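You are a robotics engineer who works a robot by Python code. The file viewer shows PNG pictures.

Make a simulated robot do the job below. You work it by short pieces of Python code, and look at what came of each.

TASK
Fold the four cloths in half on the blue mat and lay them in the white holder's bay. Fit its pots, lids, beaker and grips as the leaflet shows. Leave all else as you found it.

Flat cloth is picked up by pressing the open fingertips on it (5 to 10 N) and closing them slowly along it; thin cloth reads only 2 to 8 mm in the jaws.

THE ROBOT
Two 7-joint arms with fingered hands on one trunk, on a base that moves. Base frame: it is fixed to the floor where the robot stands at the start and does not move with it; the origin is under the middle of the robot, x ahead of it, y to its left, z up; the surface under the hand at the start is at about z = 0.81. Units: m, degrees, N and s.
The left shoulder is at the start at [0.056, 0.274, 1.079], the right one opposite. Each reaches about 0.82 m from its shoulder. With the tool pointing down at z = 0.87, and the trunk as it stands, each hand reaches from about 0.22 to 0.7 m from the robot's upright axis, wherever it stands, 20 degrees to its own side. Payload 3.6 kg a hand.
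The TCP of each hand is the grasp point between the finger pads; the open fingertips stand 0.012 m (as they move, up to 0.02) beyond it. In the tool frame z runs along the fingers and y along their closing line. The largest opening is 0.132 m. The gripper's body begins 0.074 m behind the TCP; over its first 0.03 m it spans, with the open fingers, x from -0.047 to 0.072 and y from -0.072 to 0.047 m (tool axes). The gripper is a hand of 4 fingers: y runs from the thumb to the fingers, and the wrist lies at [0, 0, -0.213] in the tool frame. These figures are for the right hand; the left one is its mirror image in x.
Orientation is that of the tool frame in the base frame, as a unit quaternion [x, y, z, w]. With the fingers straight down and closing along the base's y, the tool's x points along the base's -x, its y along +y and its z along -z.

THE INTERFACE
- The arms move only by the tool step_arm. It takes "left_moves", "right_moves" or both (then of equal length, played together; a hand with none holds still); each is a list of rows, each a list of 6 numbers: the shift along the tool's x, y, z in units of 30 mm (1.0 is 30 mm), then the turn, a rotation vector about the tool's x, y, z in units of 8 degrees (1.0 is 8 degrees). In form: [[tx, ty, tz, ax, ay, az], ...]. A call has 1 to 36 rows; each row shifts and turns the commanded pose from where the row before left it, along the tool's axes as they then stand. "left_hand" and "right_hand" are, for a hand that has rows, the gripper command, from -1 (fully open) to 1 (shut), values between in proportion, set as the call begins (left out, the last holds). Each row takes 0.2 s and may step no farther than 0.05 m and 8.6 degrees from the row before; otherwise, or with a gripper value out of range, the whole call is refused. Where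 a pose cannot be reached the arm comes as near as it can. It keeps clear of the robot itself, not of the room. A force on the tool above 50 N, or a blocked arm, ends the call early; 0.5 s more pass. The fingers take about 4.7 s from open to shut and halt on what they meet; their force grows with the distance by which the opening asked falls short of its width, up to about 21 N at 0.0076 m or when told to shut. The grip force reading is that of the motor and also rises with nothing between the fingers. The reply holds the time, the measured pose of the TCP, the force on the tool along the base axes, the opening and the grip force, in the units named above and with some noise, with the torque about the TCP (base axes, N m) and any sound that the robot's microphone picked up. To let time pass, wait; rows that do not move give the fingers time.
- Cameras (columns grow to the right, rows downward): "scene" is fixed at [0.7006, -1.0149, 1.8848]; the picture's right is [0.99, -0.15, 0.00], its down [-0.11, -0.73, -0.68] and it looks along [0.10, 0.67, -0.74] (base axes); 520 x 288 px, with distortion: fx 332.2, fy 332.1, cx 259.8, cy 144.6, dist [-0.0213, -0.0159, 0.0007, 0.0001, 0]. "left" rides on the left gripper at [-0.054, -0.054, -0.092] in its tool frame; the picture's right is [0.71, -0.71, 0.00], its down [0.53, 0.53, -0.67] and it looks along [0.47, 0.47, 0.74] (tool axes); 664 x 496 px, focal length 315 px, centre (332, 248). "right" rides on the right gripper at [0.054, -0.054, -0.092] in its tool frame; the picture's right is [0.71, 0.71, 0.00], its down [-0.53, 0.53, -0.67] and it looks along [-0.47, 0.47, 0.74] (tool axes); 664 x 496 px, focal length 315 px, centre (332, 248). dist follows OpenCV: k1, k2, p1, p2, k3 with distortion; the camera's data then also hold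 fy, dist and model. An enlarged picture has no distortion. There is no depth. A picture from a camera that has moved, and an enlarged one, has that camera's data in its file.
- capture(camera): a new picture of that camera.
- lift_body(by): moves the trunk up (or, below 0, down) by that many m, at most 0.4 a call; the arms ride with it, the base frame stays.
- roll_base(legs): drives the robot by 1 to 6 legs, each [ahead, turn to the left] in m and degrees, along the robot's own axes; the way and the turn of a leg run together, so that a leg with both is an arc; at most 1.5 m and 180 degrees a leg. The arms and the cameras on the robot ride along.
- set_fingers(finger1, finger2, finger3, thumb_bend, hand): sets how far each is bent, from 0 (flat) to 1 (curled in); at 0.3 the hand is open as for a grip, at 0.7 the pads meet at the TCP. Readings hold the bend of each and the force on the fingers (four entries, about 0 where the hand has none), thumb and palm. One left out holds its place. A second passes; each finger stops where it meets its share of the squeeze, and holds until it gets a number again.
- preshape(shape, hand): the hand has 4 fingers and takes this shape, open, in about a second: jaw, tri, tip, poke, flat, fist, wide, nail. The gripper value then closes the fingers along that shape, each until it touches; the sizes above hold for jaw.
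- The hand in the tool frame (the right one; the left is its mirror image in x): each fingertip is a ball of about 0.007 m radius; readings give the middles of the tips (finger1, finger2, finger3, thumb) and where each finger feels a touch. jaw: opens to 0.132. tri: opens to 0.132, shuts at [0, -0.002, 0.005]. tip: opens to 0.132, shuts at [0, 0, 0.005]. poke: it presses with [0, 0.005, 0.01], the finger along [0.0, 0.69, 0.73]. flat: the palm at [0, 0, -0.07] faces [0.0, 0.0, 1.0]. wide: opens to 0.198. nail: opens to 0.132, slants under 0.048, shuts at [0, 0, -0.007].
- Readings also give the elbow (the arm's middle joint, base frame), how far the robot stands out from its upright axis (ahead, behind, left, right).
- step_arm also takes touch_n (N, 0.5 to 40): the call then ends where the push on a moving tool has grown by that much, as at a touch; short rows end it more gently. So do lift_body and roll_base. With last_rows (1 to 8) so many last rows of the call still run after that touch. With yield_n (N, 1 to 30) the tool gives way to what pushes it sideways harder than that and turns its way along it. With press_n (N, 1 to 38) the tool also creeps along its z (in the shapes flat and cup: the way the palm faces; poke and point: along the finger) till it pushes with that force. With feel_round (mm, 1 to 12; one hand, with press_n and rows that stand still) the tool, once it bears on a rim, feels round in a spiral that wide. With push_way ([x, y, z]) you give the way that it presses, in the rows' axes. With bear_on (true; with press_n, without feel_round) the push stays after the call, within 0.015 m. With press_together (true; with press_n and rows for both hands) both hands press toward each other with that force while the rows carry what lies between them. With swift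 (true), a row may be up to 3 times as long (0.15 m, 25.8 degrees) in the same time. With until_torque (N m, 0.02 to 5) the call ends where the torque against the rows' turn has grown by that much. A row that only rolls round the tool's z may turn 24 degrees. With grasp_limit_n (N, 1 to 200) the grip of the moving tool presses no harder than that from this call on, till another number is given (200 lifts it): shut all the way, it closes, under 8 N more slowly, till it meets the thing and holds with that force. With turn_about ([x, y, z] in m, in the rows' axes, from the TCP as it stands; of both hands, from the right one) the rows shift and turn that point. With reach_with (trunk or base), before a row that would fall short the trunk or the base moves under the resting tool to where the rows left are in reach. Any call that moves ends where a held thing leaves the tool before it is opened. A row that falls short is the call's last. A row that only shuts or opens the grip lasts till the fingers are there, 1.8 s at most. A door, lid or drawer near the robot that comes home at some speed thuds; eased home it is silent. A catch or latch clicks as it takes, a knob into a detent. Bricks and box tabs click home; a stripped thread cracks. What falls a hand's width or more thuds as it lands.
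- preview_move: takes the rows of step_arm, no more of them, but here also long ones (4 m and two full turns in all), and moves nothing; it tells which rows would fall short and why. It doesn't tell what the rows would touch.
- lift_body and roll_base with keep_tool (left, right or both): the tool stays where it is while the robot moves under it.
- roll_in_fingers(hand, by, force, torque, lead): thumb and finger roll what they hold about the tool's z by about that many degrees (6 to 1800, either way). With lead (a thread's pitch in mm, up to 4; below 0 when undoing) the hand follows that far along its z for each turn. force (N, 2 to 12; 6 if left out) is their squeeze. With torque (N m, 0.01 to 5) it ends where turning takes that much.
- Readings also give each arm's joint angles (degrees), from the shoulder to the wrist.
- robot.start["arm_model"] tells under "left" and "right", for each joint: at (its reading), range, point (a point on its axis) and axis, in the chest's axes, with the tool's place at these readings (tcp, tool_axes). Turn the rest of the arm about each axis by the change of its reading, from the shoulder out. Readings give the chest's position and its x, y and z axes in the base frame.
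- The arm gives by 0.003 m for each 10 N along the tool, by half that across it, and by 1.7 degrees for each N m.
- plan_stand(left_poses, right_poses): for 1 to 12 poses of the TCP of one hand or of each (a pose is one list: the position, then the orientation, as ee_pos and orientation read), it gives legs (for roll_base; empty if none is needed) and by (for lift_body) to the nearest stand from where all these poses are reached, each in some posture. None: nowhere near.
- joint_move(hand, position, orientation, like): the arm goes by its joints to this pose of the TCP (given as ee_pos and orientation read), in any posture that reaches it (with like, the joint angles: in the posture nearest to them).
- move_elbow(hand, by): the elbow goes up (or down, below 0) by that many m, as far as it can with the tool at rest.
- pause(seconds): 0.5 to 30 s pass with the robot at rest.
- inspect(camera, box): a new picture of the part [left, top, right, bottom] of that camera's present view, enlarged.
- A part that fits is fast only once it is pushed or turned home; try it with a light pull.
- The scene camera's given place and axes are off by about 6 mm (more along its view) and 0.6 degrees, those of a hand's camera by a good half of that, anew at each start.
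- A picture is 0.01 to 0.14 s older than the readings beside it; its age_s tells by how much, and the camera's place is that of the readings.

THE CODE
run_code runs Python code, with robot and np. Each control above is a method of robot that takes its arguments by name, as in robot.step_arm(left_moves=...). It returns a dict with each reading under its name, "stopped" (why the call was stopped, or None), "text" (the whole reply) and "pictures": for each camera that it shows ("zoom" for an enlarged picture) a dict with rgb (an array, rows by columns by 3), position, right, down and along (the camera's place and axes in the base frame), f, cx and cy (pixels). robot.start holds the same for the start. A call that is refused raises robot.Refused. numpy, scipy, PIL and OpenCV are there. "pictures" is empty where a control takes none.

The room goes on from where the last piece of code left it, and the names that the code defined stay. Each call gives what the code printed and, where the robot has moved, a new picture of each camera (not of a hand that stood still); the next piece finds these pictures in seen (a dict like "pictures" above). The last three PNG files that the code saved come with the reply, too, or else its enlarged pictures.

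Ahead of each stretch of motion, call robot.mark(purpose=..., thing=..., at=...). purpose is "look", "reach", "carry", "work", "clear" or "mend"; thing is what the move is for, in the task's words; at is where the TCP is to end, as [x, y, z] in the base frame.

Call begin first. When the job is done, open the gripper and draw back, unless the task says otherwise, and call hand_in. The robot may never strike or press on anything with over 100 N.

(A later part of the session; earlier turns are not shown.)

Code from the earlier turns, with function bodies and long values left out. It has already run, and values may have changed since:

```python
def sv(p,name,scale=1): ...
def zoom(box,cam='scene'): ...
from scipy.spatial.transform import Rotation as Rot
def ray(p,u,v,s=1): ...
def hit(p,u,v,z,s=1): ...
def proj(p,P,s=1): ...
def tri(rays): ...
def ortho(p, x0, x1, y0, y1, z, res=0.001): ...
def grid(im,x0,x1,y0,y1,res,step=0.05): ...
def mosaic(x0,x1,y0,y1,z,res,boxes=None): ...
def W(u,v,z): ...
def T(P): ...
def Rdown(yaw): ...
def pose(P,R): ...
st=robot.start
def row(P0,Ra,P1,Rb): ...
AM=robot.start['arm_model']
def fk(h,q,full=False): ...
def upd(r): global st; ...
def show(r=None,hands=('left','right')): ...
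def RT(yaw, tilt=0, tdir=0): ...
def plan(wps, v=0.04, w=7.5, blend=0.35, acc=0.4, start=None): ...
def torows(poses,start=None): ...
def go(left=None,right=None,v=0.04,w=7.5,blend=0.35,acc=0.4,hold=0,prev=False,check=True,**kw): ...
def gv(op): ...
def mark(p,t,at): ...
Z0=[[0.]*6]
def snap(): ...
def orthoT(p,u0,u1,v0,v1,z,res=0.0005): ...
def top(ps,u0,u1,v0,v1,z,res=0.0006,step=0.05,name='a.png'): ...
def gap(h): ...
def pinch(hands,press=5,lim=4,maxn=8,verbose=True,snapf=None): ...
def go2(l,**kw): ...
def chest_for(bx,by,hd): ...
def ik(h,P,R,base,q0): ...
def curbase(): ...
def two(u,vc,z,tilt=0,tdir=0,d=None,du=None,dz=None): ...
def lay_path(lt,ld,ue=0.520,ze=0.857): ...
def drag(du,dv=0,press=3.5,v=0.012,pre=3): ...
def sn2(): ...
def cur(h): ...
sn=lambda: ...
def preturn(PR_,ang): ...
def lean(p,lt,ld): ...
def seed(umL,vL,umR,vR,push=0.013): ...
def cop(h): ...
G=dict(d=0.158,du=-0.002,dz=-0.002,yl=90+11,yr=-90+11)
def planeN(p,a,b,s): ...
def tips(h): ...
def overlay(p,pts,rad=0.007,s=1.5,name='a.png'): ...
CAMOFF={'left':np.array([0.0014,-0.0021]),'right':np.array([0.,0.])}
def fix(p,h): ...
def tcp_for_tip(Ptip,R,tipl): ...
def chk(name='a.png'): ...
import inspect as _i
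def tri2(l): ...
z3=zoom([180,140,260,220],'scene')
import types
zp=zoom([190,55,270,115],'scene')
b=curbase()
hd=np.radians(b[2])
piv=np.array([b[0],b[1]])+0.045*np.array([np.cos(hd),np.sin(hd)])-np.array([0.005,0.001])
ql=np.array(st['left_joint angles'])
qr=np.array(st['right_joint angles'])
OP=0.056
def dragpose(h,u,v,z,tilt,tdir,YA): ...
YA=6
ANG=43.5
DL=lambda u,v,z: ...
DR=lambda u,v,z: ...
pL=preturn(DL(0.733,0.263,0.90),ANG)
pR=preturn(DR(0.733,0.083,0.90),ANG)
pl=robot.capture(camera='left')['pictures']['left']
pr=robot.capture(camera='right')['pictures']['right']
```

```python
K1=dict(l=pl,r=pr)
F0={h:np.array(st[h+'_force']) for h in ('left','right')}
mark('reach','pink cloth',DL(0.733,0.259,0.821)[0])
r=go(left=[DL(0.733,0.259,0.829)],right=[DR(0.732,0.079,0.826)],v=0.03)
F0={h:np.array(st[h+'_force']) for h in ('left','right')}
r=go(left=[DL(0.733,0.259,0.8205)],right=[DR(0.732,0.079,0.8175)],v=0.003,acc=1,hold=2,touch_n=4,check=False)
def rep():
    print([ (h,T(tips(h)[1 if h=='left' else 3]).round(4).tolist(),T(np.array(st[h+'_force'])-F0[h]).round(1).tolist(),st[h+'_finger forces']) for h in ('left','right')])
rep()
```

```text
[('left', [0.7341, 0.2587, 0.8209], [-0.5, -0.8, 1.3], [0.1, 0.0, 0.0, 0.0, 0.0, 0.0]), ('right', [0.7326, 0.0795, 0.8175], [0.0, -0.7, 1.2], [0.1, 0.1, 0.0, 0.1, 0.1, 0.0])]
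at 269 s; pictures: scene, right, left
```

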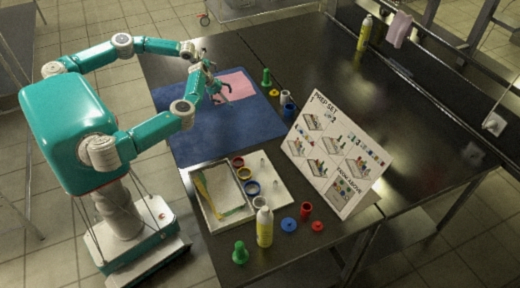

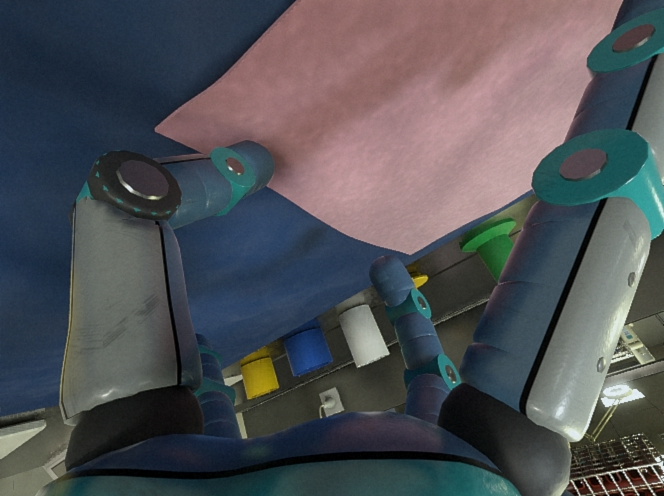

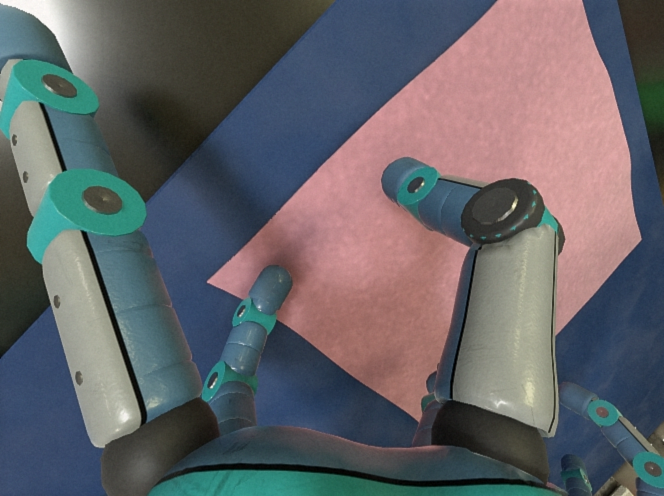

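```python
K2=dict(l=seen['left'],r=seen['right'])
mark('work','pink cloth',DL(0.535,0.259,0.82)[0])
r=go(left=[DL(0.730,0.259,0.8198),DL(0.650,0.259,0.8198)],right=[DR(0.729,0.079,0.8166),DR(0.649,0.079,0.8166)],v=0.012,acc=0.3,blend=0.1)
rep()
zp=zoom([170,55,270,130],'scene'); top([zp,fix(robot.capture(camera='left')['pictures']['left'],'left')],0.55,0.95,0.02,0.33,0.815,res=0.0006,step=0.025,name='a.png')
```

```text
[('left', [0.654, 0.2589, 0.8202], [3.3, 0.2, 4.9], [0.0, 0.1, 0.0, 0.0, 0.0, 0.1]), ('right', [0.6518, 0.079, 0.8181], [3.3, 0.3, 5.2], [0.0, 0.0, 0.0, 0.0, 0.1, 0.0])]
at 271 s; pictures: scene, right, left, a.png
```

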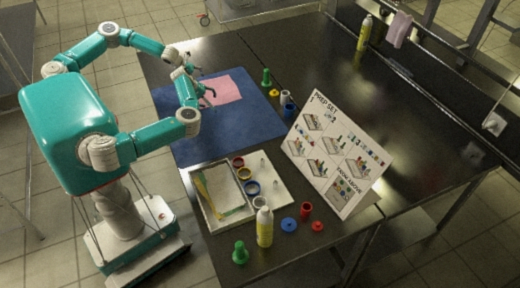

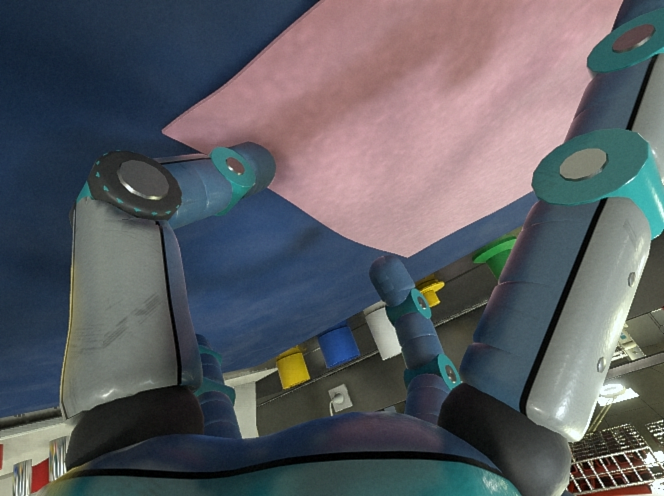

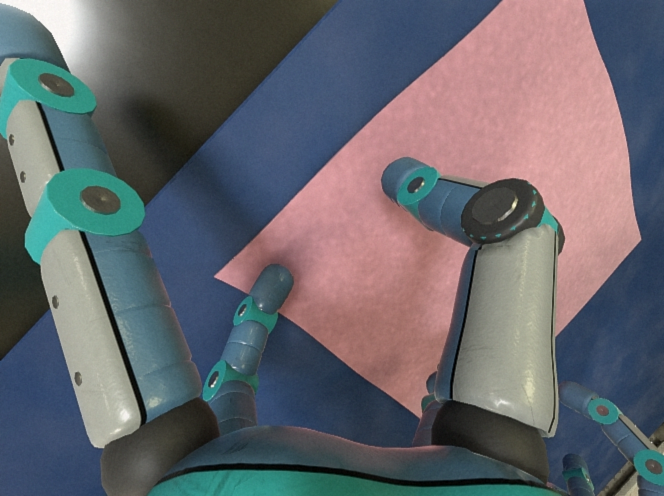

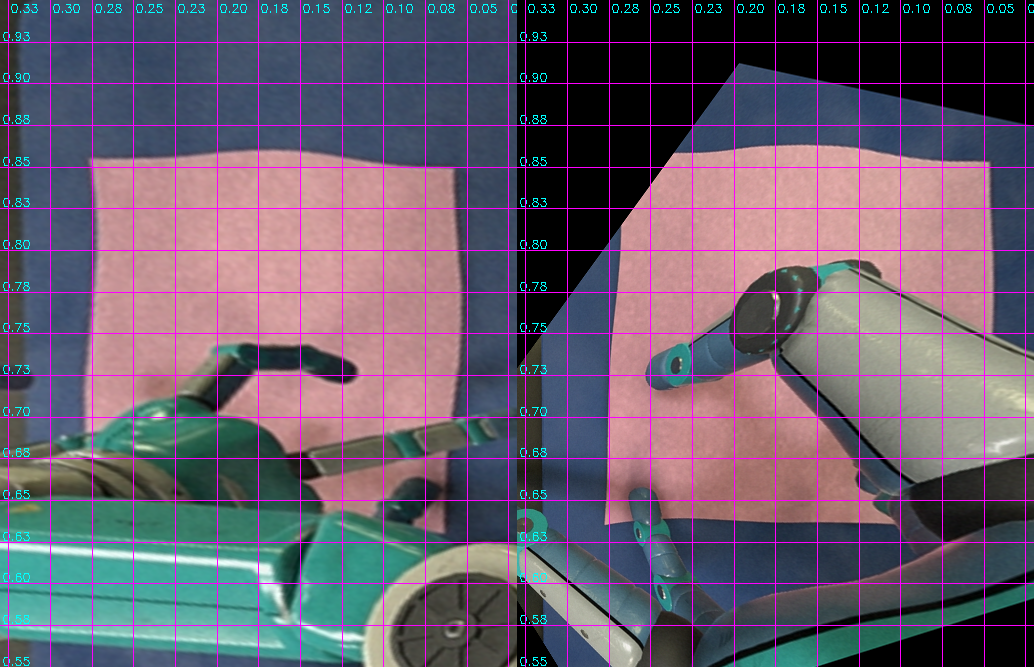

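```python
def rel(h,d): P,R=cur(h); return (P+d,R)
d=W(-0.125,0,0.0007)
r=go(left=[rel('left',d)],right=[rel('right',d)],v=0.014,acc=0.3)
rep()
pl=robot.capture(camera='left')['pictures']['left']
zp=zoom([160,55,260,130],'scene'); top([zp,fix(pl,'left')],0.45,0.80,0.02,0.33,0.815,res=0.0005,step=0.025,name='a.png')
```

```text
[('left', [0.5279, 0.2593, 0.8213], [3.8, 0.3, 5.2], [0.0, 0.0, 0.0, 0.0, 0.1, 0.0]), ('right', [0.5279, 0.0783, 0.8195], [4.2, -0.4, 6.0], [0.0, 0.0, 0.0, 0.1, 0.0, 0.0])]
at 274 s; pictures: scene, right, left, a.png
```

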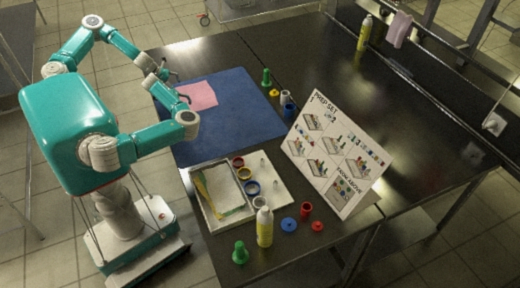

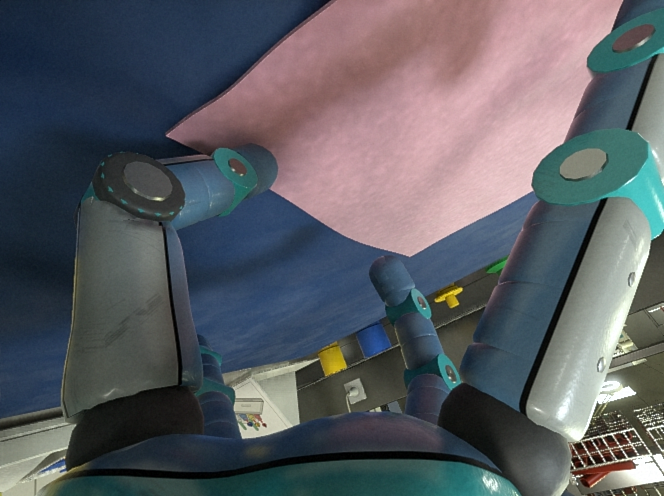

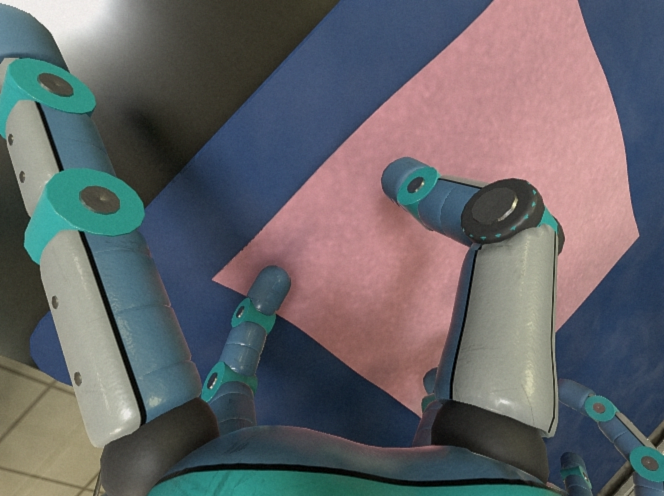

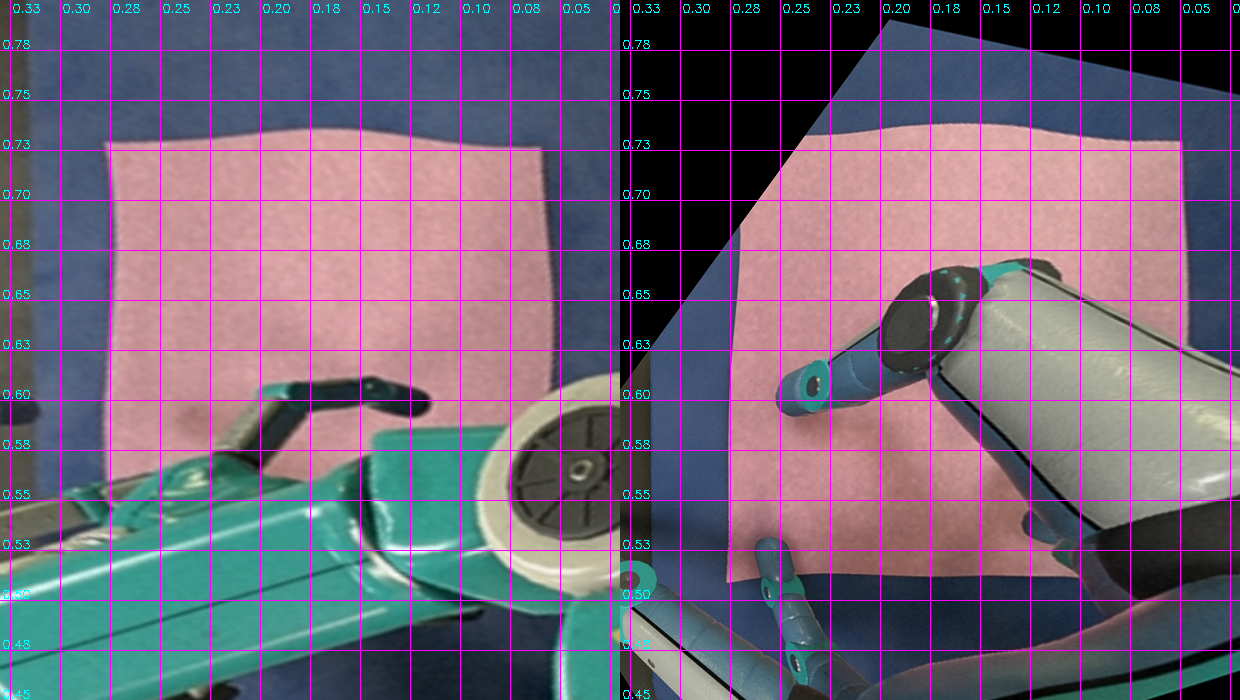

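```python
pr=robot.capture(camera='right')['pictures']['right']
zr=zoom([140,100,440,325],'right'); overlay(zr,tips('right')[[1,3]],name='a.png')
zl=zoom([180,130,480,355],'left'); overlay(fix(zl,'left'),tips('left')[[1,3]],name='b.png')
print(CAMOFF)
```

```text
{'left': array([ 0.0014, -0.0021]), 'right': array([0., 0.])}
at 274 s; pictures: a.png, b.png
```

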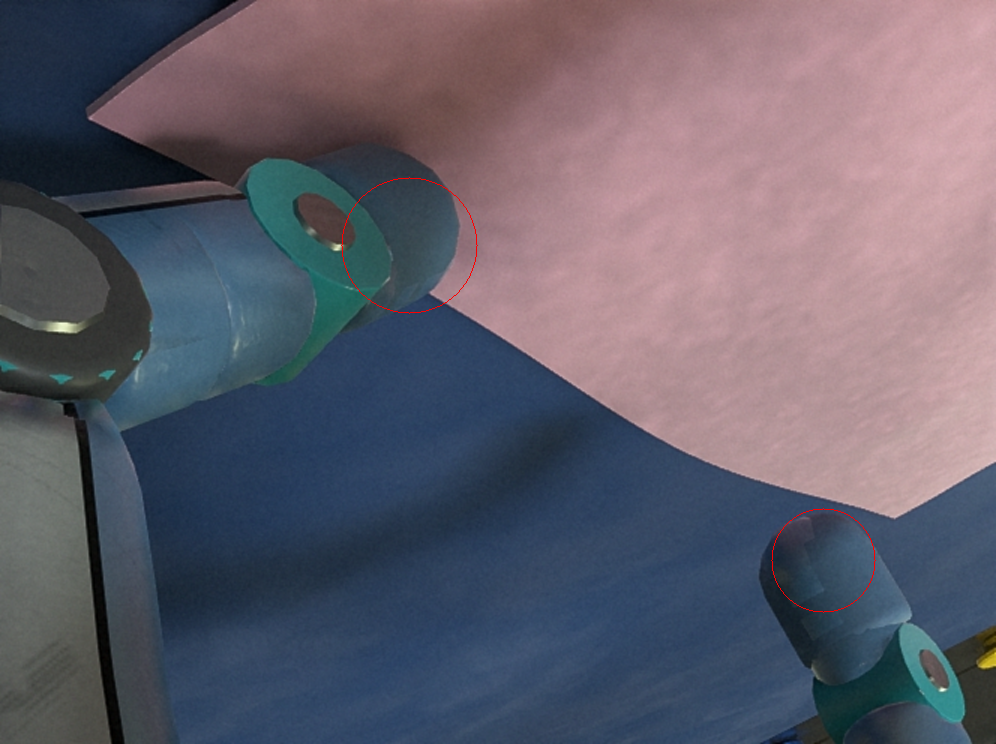

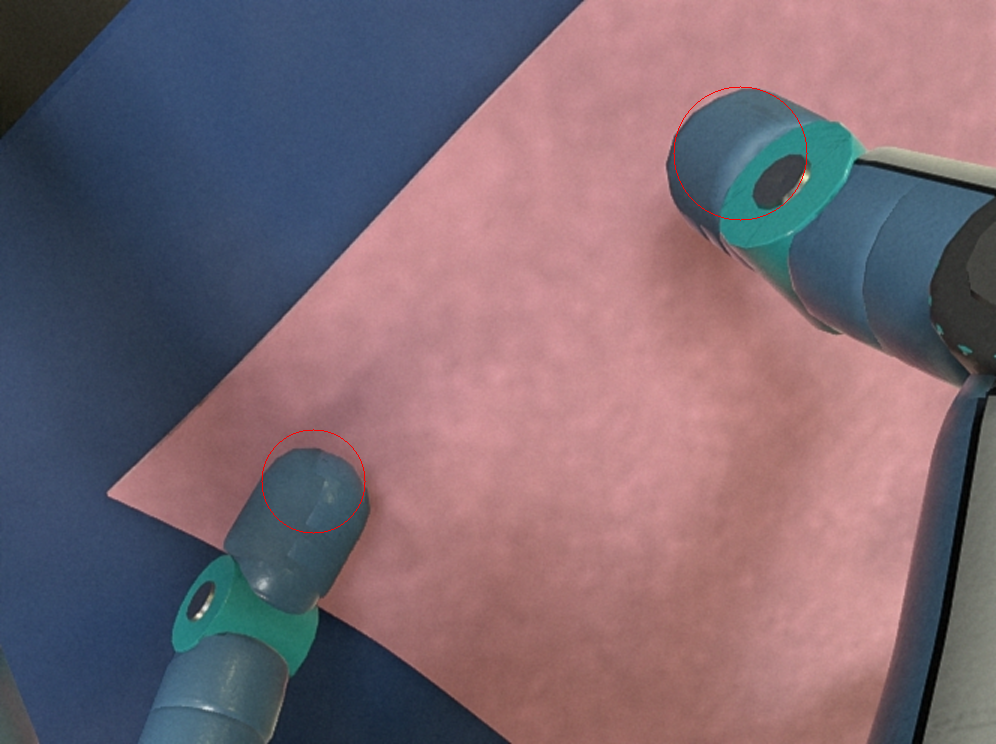

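```python
G.update(d=0.184,du=-0.002,dz=-0.0025,yl=96,yr=-84)
pa=two(0.622,0.165,0.846)
mark('reach','pink cloth',two(0.6205,0.165,0.826)[0][0])
r=go(left=[rel('left',W(0.004,0,0.022)),pa[0]],right=[rel('right',W(0.004,0,0.022)),pa[1]],v=0.025)
show()
pl=robot.capture(camera='left')['pictures']['left']; pr=robot.capture(camera='right')['pictures']['right']
zp=zoom([160,55,260,130],'scene'); top([fix(pl,'left'),pr],0.45,0.80,0.02,0.33,0.8145,res=0.0005,step=0.025,name='a.png')
overlay(pr,tips('right'),name='b.png')
print([T(t) for t in tips('left')],[T(t) for t in tips('right')])
```

```text
t 276.3 stopped None base [0.1177, -0.0299, 30.3] chest [0.1316, -0.0209, 1.0565]
  left T [0.6205 0.2567 0.8435] z [-0.007  0.002 -1.   ] y [-0.995 -0.098  0.007] F [-0.1  0.3 -0.2] op 0.0569 gf 0.0 q [96.3, 38.8, -91.5, 66.6, -75.7, 78.4, 35.5]
  right T [0.6182 0.0742 0.8418] z [-0.001  0.007 -1.   ] y [ 0.994  0.107 -0.   ] F [ 0.1  0.1 -0.3] op 0.0561 gf 0.1 q [83.0, 13.1, -54.7, 62.0, 70.4, -99.8, 69.1]
[array([0.612 , 0.3512, 0.8519]), array([0.5864, 0.2538, 0.8385]), array([0.6306, 0.1614, 0.851 ]), array([0.656 , 0.2599, 0.8377])] [array([0.6074, 0.169 , 0.8511]), array([0.6525, 0.0781, 0.8359]), array([ 0.6283, -0.0193,  0.8483]), array([0.5831, 0.0706, 0.8373])]
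at 276 s; pictures: scene, right, left, a.png, b.png
```

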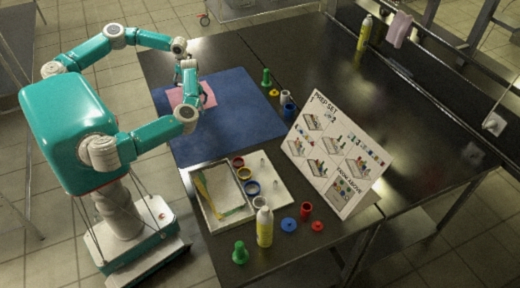

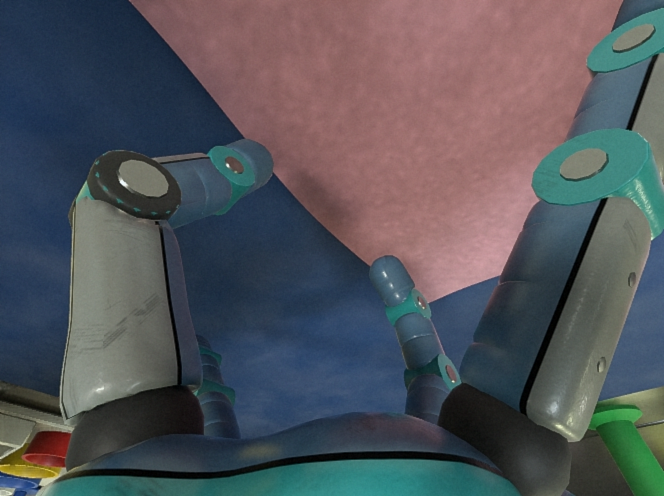

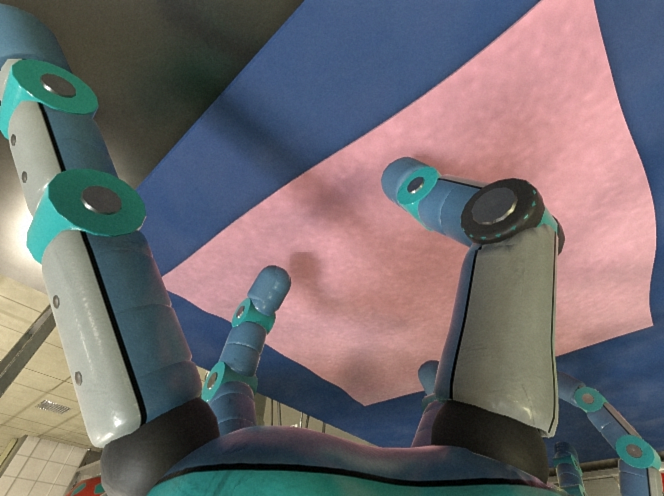

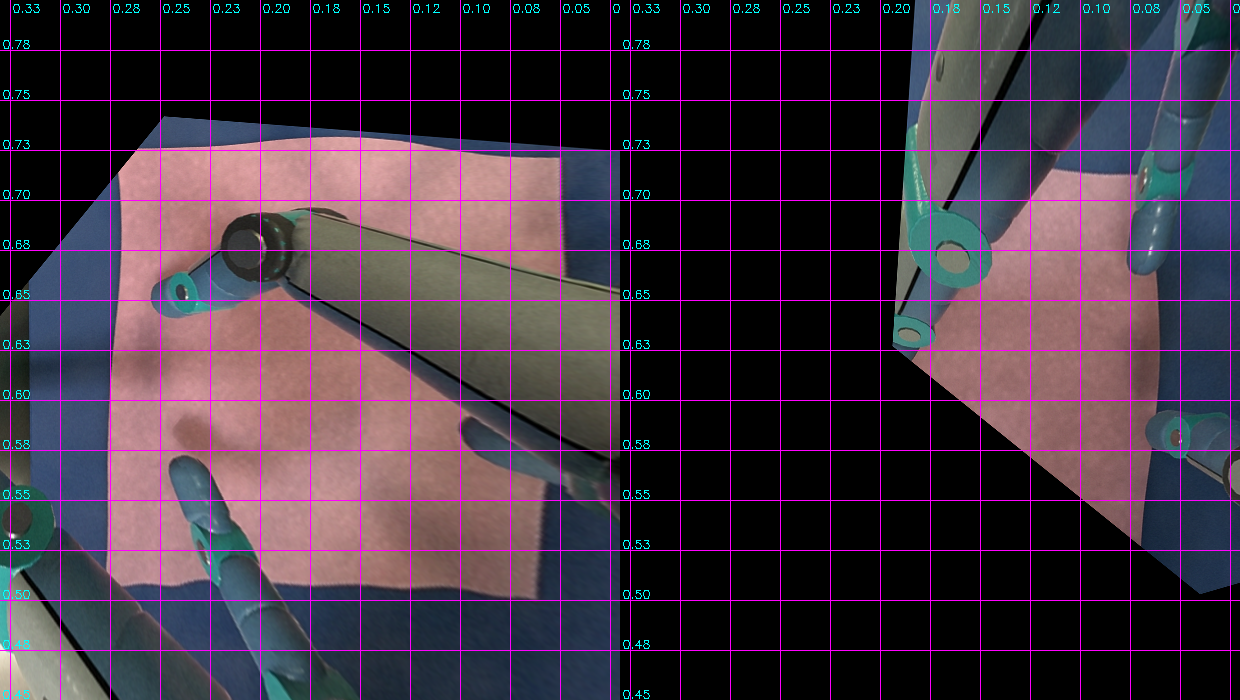

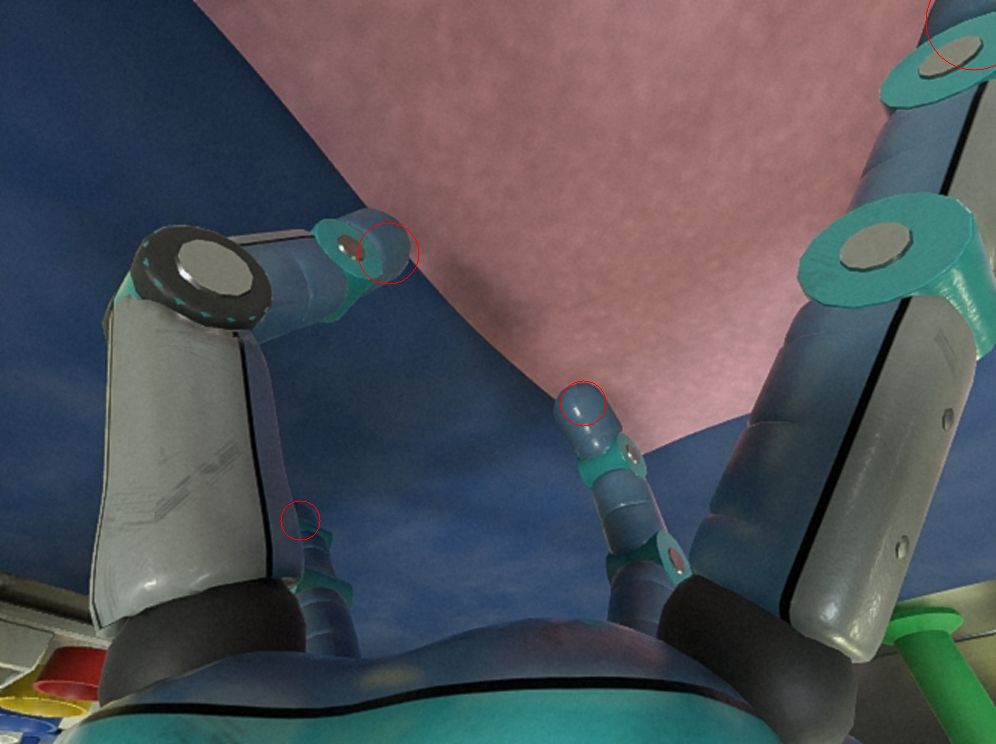

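```python
K3=dict(l=pl,r=pr)
G.update(d=0.178,du=-0.006,dz=-0.0028,yl=95,yr=-85)
pa=two(0.6165,0.166,0.8270); pa=((pa[0][0],RT(95,0.3,180)),pa[1])
F0={h:np.array(st[h+'_force']) for h in ('left','right')}
mark('reach','pink cloth',pa[0][0])
r=go(left=[pa[0]],right=[pa[1]],v=0.008)
r=upd(robot.step_arm(left_moves=Z0*5,right_moves=Z0*5,press_n=7))
show(); print(cop('left'),cop('right'))
print([T(t) for t in tips('left')[[1,3]]],[T(t) for t in tips('right')[[1,3]]])
```

```text
t 279.5 stopped None base [0.1177, -0.0299, 30.3] chest [0.1307, -0.0212, 1.0564]
  left T [0.6176 0.2553 0.8256] z [ 0.009 -0.005 -1.   ] y [-0.996 -0.091 -0.009] F [2.2 0.8 4.5] op 0.0498 gf 1.5 q [94.6, 39.1, -91.9, 68.4, -77.1, 75.6, 36.3]
  right T [0.6109 0.0765 0.8234] z [-0.002 -0.004 -1.   ] y [ 0.996  0.088 -0.002] F [ 0.4 -0.9  9.4] op 0.0569 gf 0.0 q [81.4, 11.9, -55.7, 61.9, 69.1, -98.9, 70.7]
-0.0283995634912328 -0.02885650145108817
[array([0.5909, 0.2528, 0.8225]), array([0.648 , 0.2579, 0.8216])] [array([0.6453, 0.0797, 0.8174]), array([0.5758, 0.0735, 0.8179])]
at 280 s; pictures: scene, right, left
```

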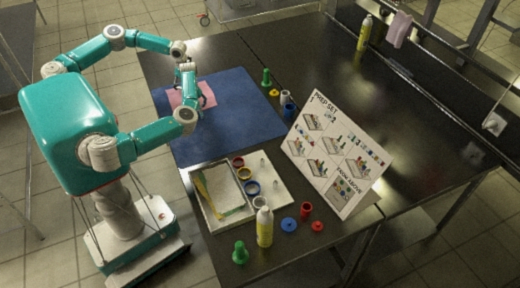

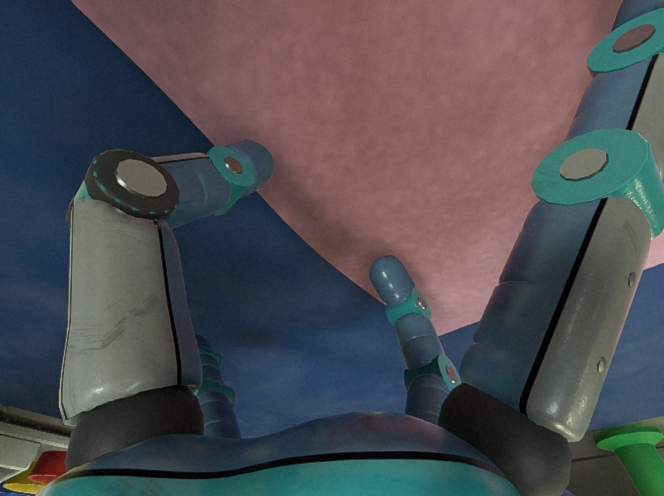

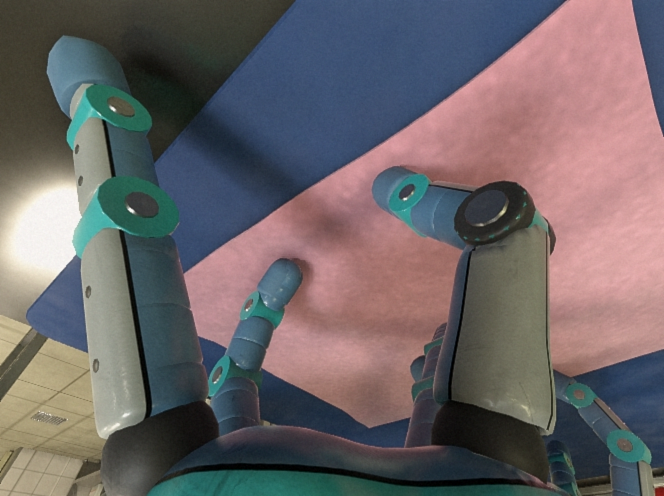

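```python
print(st['left_wrist_torque'],st['right_wrist_torque'],st['left_bend'],st['left_finger forces'],st['right_finger forces'])
def tiltrow(h,deg):
    # deg>0 : finger2 (+y) goes down
    return [[0,0,0,deg/8,0,0]]
print(Rot.from_rotvec([0.01,0,0]).apply([0,0.035,0]))
mark('reach','pink cloth',cur('left')[0])
r=upd(robot.step_arm(left_moves=tiltrow('left',0.6)+Z0*3,right_moves=tiltrow('right',0.7)+Z0*3,press_n=7))
show(); print(cop('left'),cop('right'))
print([T(t) for t in tips('left')[[1,3]]],[T(t) for t in tips('right')[[1,3]]])
zl=zoom([220,130,480,330],'left'); sv(zl,'a.png')
```

```text
[0.04, -0.15, 0.02] [-0.07, 0.26, 0.03] [0.16, 0.58, 0.16, 0.55] [0.1, 0.1, 0.0, 0.1, 0.1, 0.0] [0.0, 0.1, 0.1, 0.0, 0.0, 0.1]
[0.     0.035  0.0003]
t 280.5 stopped None base [0.1177, -0.0299, 30.3] chest [0.1307, -0.0211, 1.0564]
  left T [0.6176 0.2553 0.8255] z [ 0.012 -0.005 -1.   ] y [-0.996 -0.093 -0.012] F [2.1 0.7 7. ] op 0.0498 gf 0.6 q [94.6, 39.4, -91.8, 68.9, -77.3, 75.3, 36.6]
  right T [0.6108 0.0764 0.8239] z [-0.008 -0.006 -1.   ] y [ 0.996  0.088 -0.008] F [1.8 0.5 7.1] op 0.0544 gf 0.1 q [81.5, 11.7, -55.5, 61.4, 69.3, -99.1, 70.4]
0.009303122141418077 0.00734678549503005
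[array([0.59  , 0.2526, 0.821 ]), array([0.6484, 0.2581, 0.8212])] [array([0.6451, 0.0796, 0.8177]), array([0.5755, 0.0728, 0.818 ])]
at 281 s; pictures: scene, a.png
```

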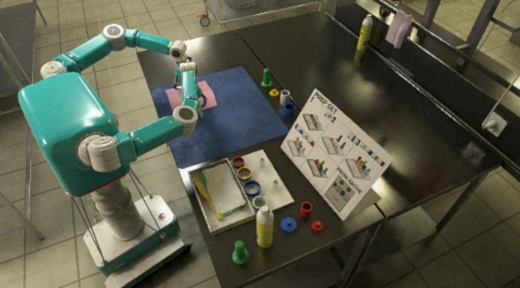

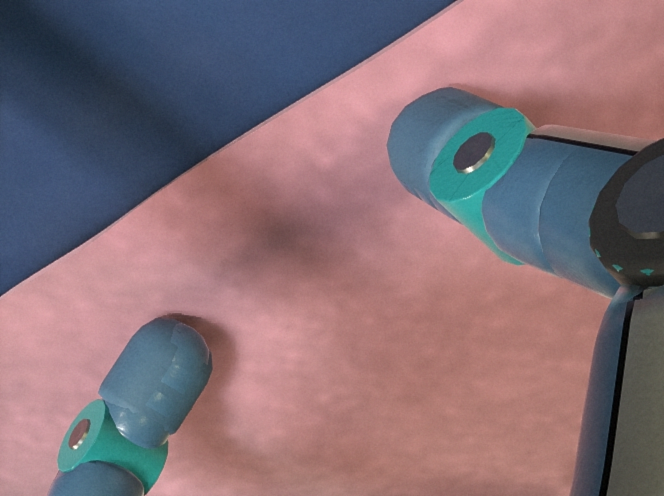

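```python
mark('work','pink cloth',cur('left')[0])
pinch(['left','right'],press=7,lim=5.5)
zl=zoom([220,110,480,310],'left'); sv(zl,'a.png'); zr=zoom([200,110,460,310],'right'); sv(zr,'b.png')
zp=zoom([160,65,240,125],'scene'); sv(zp,'c.png',1.5)
```

```text
282.0  [('left', 0.0407, 5.4, 5.6, 0.8245, [0.0182, 0.002], [-0.0224, 0.0041]), ('right', 0.0434, 5.8, 5.3, 0.8217, [0.0213, 0.0032], [-0.0221, 0.0045])]
282.9  [('left', 0.0362, 5.4, 7.8, 0.8249, [0.0152, 0.0022], [-0.0209, 0.0044]), ('right', 0.0323, 5.2, 6.2, 0.8214, [0.015, 0.0023], [-0.0173, 0.0035])]
283.8  [('left', 0.0288, 5.6, 6.3, 0.8249, [0.0116, 0.0026], [-0.0172, 0.004]), ('right', 0.0282, 5.6, 7.3, 0.8216, [0.0134, 0.0016], [-0.0148, 0.0032])]
284.7  [('left', 0.021, 5.8, 3.3, 0.8248, [0.0085, 0.0021], [-0.0124, 0.0037]), ('right', 0.0207, 5.7, 1.6, 0.8211, [0.0107, 0.0023], [-0.01, 0.0022])]
285.6  [('left', 0.0166, 5.7, 5.1, 0.8242, [0.0066, 0.0009], [-0.0098, 0.0035]), ('right', 0.016, 5.9, 2.9, 0.8208, [0.0084, 0.003], [-0.0076, 0.0019])]
at 286 s; pictures: scene, right, left, a.png, b.png, c.png
```

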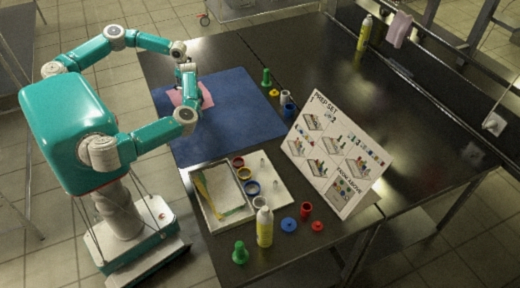

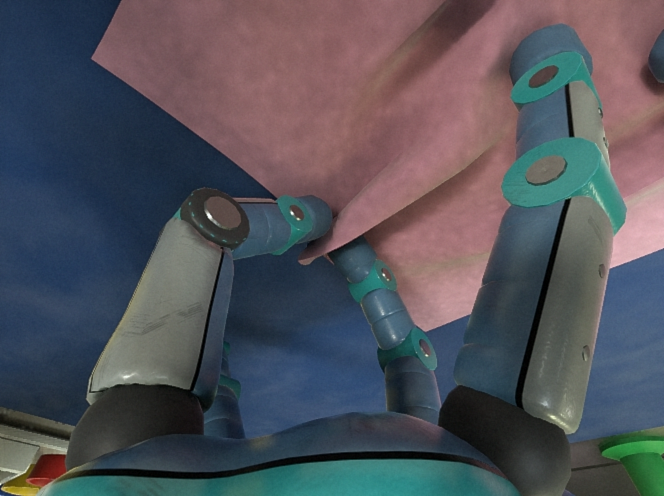

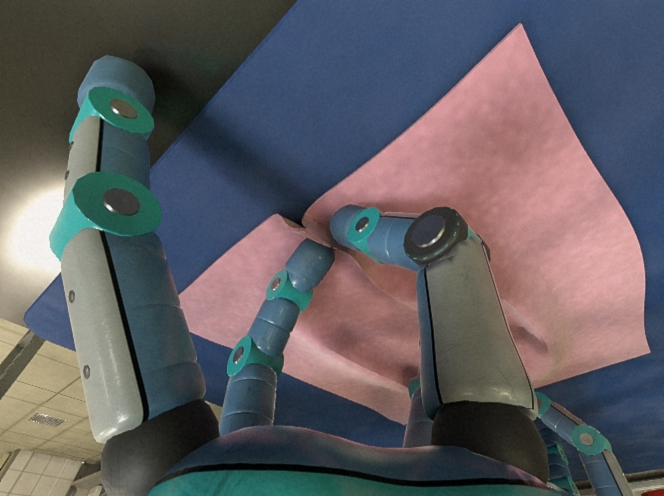

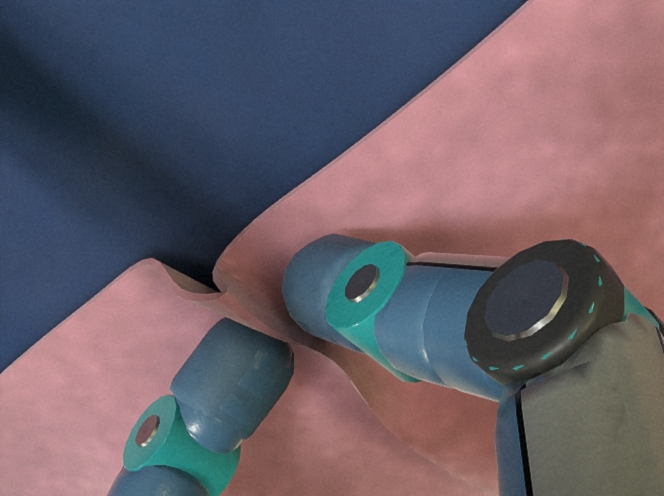

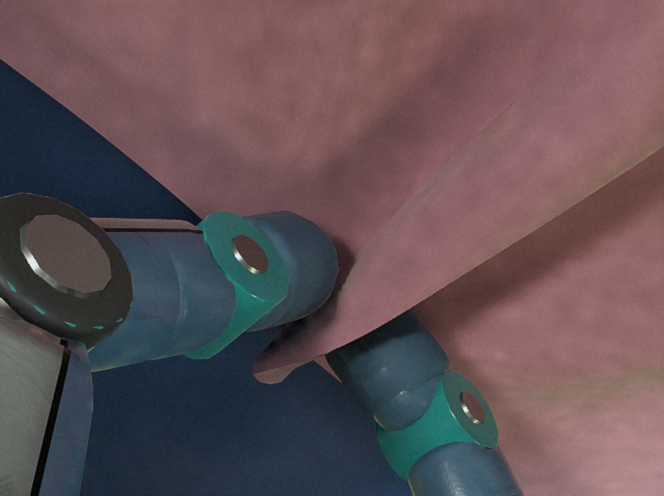

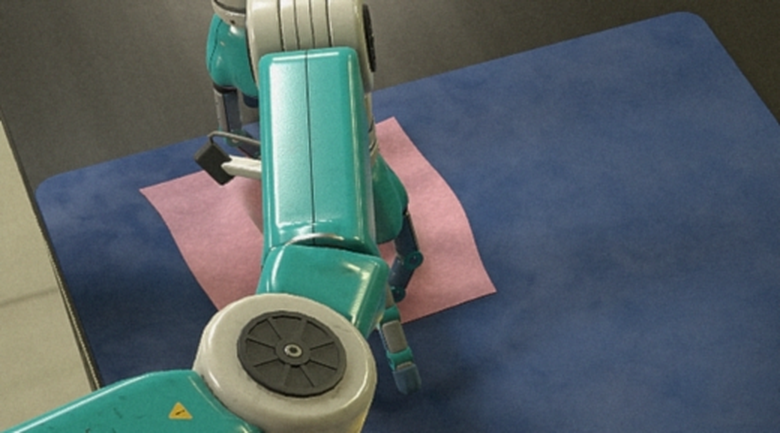

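```python
pl=seen['left']; pr=seen['right']
top([fix(pl,'left'),pr,zp],0.48,0.75,0.03,0.30,0.8135,res=0.0006,step=0.025,name='a.png')
print(T(tips('left')[[1,3]].mean(0)),T(tips('right')[[1,3]].mean(0)))
print('left cam', [T(hit(fix(pl,'left'),*p,0.8135)).round(4) for p in ((521,23),(650,351))])
print('right cam',[T(hit(pr,*p,0.811)).round(4) for p in ((93,58),(427,331))])
print('scene',[T(hit(zp,*p,0.815,s=1.5)).round(4) for p in ((139,188),(394,118),(496,292))])
```

```text
[0.6195 0.2555 0.822 ] [0.611  0.0761 0.8183]
left cam [array([0.7005, 0.2742, 0.8135]), array([0.7073, 0.0515, 0.8135])]
right cam [array([0.5238, 0.06  , 0.811 ]), array([0.7032, 0.0676, 0.811 ])]
scene [array([0.5087, 0.2706, 0.815 ]), array([0.6994, 0.2762, 0.815 ]), array([0.7059, 0.0601, 0.815 ])]
at 286 s; pictures: a.png
```

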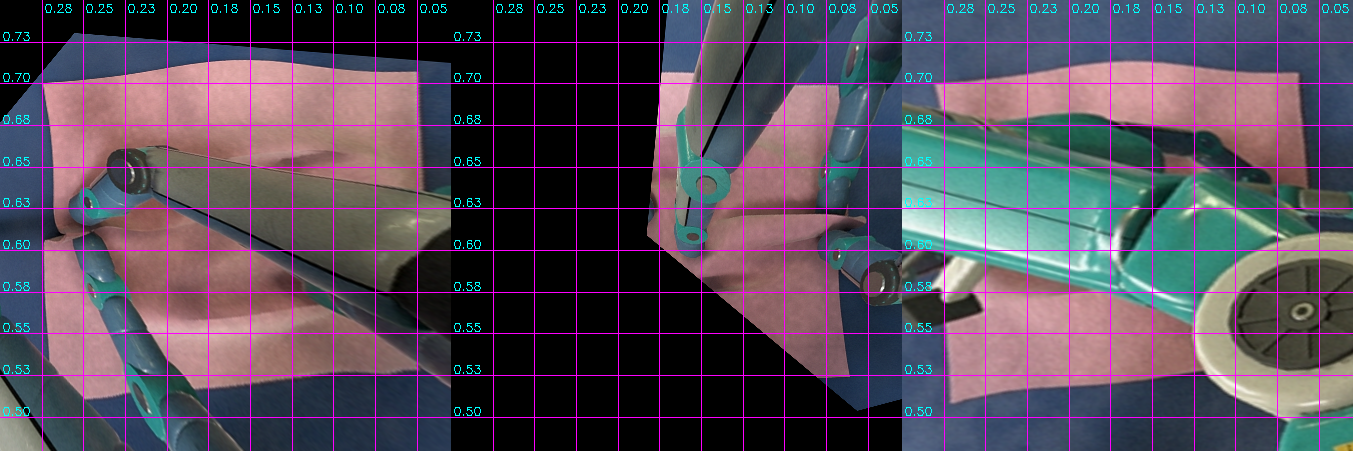

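```python
G.update(d=0.176,du=-0.006,dz=-0.003,yl=95,yr=-85)
pa=two(0.617,0.166,0.850); pb=two(0.615,0.166,0.936,6,0)
mark('work','pink cloth',pb[0][0])
r=go2([pa,pb],v=0.012,acc=0.25,hold=1)
print(gap('left'),gap('right')); show()
zp=zoom([160,55,240,125],'scene'); sv(zp,'c.png',1.5)
```

```text
0.01357276685130928 0.01472786474679884
t 288.8 stopped None base [0.1177, -0.0299, 30.3] chest [0.1318, -0.0206, 1.0559]
  left T [0.6147 0.2545 0.9334] z [ 0.096 -0.006 -0.995] y [-0.992 -0.085 -0.095] F [-0.1  0.7  0. ] op 0.0113 gf 6.0 q [103.6, 46.2, -87.9, 75.6, -75.1, 80.8, 38.9]
  right T [0.609  0.0787 0.9315] z [ 0.105 -0.001 -0.994] y [0.991 0.084 0.104] F [ 0.2 -0.1 -0.3] op 0.0099 gf 5.4 q [94.0, 17.3, -58.2, 67.9, 78.0, -102.7, 77.1]
at 289 s; pictures: scene, right, left, c.png
```

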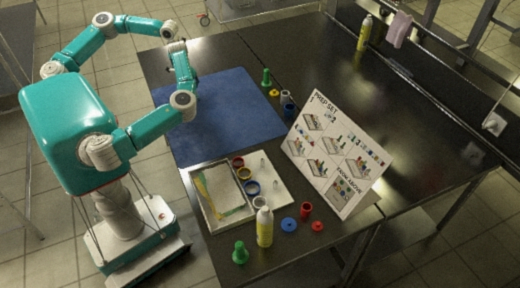

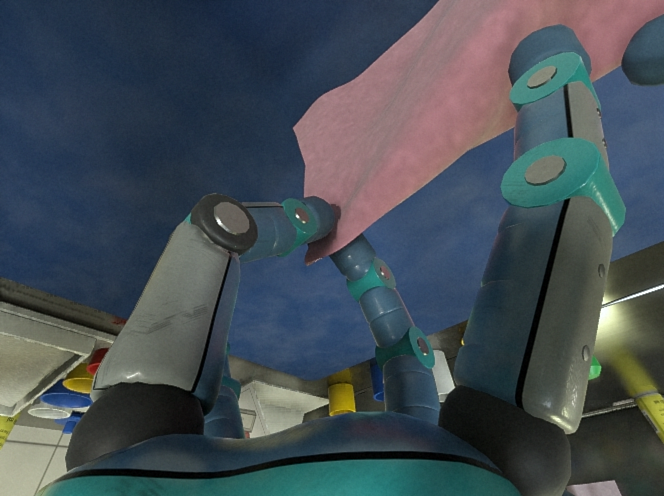

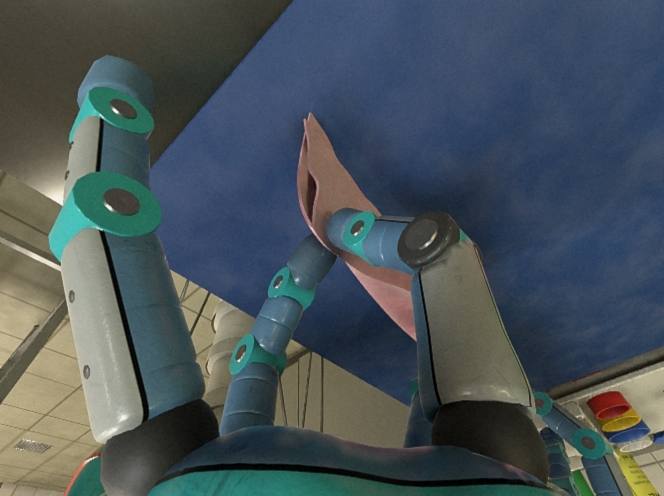

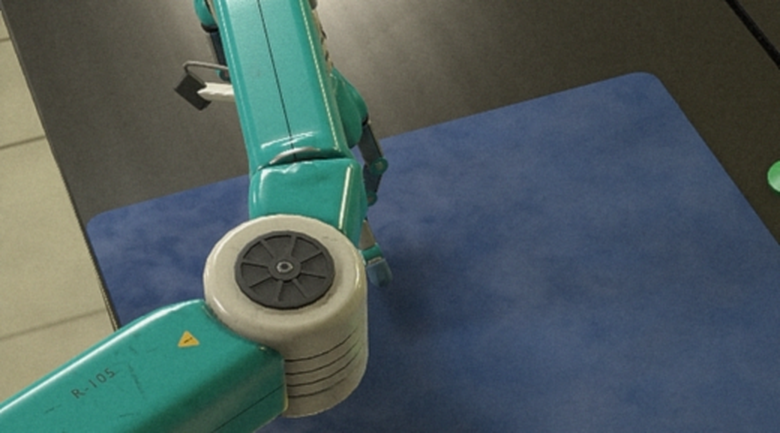

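```python
pc=two(0.505,0.166,0.838,0,0)
mark('work','pink cloth',pc[0][0])
r=go2([two(0.598,0.166,0.905,5,0),two(0.552,0.166,0.862,2,0),pc],v=0.014,acc=0.3,hold=1)
print(gap('left'),gap('right')); show()
pl=seen['left']; 
pl=robot.capture(camera='left')['pictures']['left']; pr=robot.capture(camera='right')['pictures']['right']
zp=zoom([160,65,240,125],'scene')
top([fix(pl,'left'),pr,zp],0.46,0.70,0.03,0.30,0.816,res=0.0006,step=0.025,name='a.png')
```

```text
0.01357276685130928 0.01472786474679884
t 292.1 stopped None base [0.1177, -0.0299, 30.3] chest [0.1314, -0.0209, 1.0567]
  left T [0.5047 0.2542 0.8377] z [ 0.002  0.001 -1.   ] y [-0.996 -0.091 -0.002] F [-0.   0.2  0.3] op 0.0113 gf 5.6 q [96.7, 56.4, -93.6, 103.8, -81.2, 72.1, 54.6]
  right T [0.4986 0.0782 0.8344] z [ 0.006 -0.001 -1.   ] y [0.996 0.085 0.006] F [ 0.3 -0.1 -0.2] op 0.0099 gf 5.2 q [81.7, 15.1, -62.7, 88.2, 76.4, -99.7, 95.5]
at 292 s; pictures: scene, right, left, a.png
```

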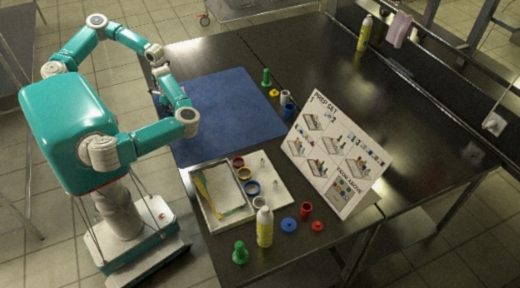

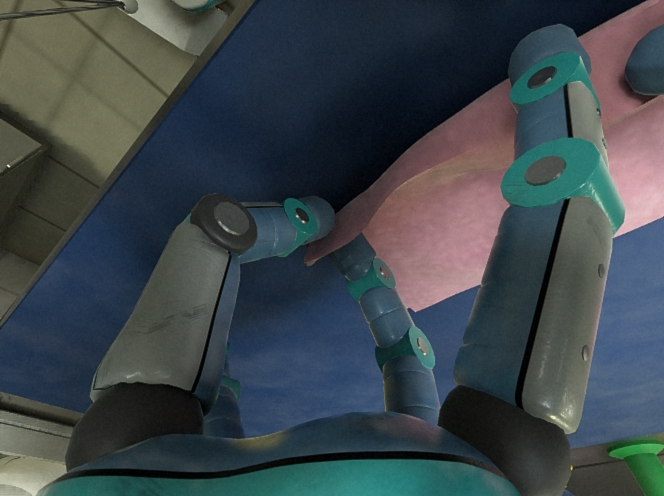

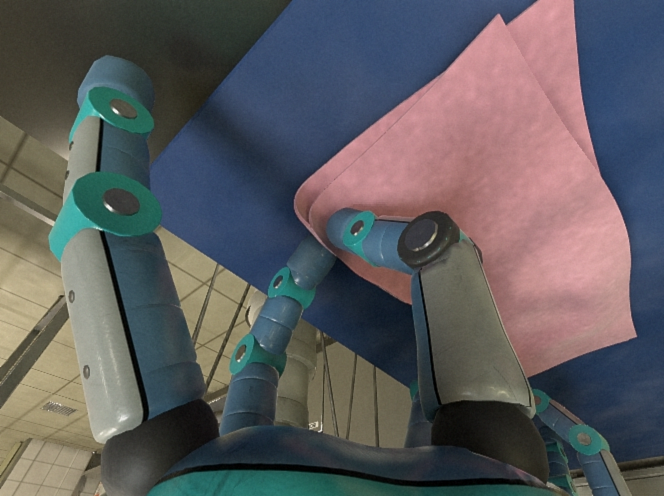

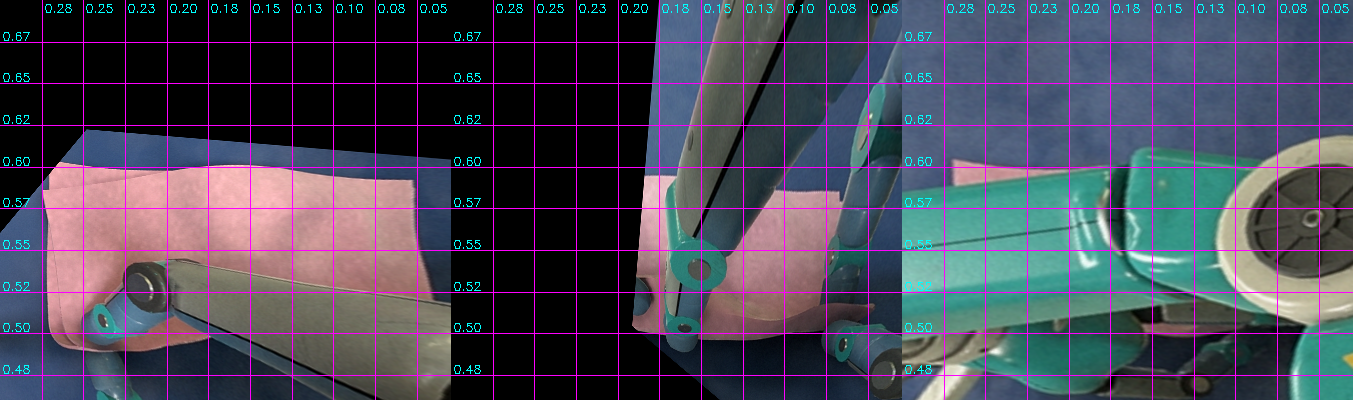

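```python
VB=-0.437
b=curbase(); hd=np.radians(b[2]); piv=np.array([b[0],b[1]])+0.045*np.array([np.cos(hd),np.sin(hd)])
H=-13.5; base=(*(piv-0.045*np.array([np.cos(np.radians(H)),np.sin(np.radians(H))])),H); print(base)
def lp(lt,ld,ue=0.515,ze=0.862):
    l=[two(0.612,VB,0.945,22,-16),two(0.580,VB,0.898,18,-10),two(ue,VB,ze,12,0)]
    l[1]=((l[1][0][0],RT(G['yl'],(lt+22)/2,(ld-16)/2)),l[1][1])
    l[2]=((l[2][0][0],RT(G['yl'],lt,ld)),l[2][1])
    return l
hov=two(0.600,VB,0.990,22,-16)
ql=np.array(st['left_joint angles']); qr=np.array(st['right_joint angles'])
for p in [hov]+lp(13,-42):
    for h,pp,q0 in (('left',p[0],ql),('right',p[1],qr)):
        q,e,ea=ik(h,*pp,base,q0); print(h,q.round(0),round(e,1),round(ea,1),[T(pp[0]+pp[1].apply(t)).round(3).tolist() for t in np.array(st[h+'_fingertips'])[[0,2]]])
ANG=H-b[2]
pt=(preturn(hov[0],ANG),preturn(hov[1],ANG)); print(T(pt[0][0]),T(pt[1][0]))
go2([two(0.535,0.166,0.90,3,0),pt],prev=True,v=0.02)
```

```text
(np.float64(0.11223247493172053), np.float64(0.004014243685019972), -13.5)
left [119.  10. -91.  46. -81.  82.  93.] 0.0 0.0 [[0.596, -0.273, 0.976], [0.606, -0.431, 1.0]]
right [ 91.  42. -57.  62.  77. -87.   4.] 0.0 0.0 [[0.591, -0.45, 0.974], [0.599, -0.61, 0.999]]
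left [114.  10. -93.  47. -84.  78.  95.] 0.0 0.0 [[0.608, -0.273, 0.931], [0.618, -0.431, 0.955]]
right [ 88.  40. -59.  60.  75. -82.   4.] 0.0 0.0 [[0.603, -0.45, 0.929], [0.611, -0.61, 0.954]]
left [110.  12. -92.  56. -83.  73. 101.] 0.0 0.0 [[0.576, -0.273, 0.881], [0.586, -0.431, 0.911]]
right [ 82.  43. -58.  68.  76. -82.   6.] 0.0 0.0 [[0.57, -0.449, 0.886], [0.58, -0.611, 0.903]]
left [108.  11. -91.  65. -83.  71. 110.] 0.0 0.0 [[0.51, -0.273, 0.846], [0.522, -0.431, 0.875]]
right [ 74.  51. -56.  81.  79. -86.   9.] 0.0 0.0 [[0.503, -0.449, 0.854], [0.516, -0.611, 0.861]]
[0.6831 0.0479 0.99  ] [ 0.8007 -0.0831  0.987 ]
22 rows: every row is in reach
at 292 s; pictures: scene
```

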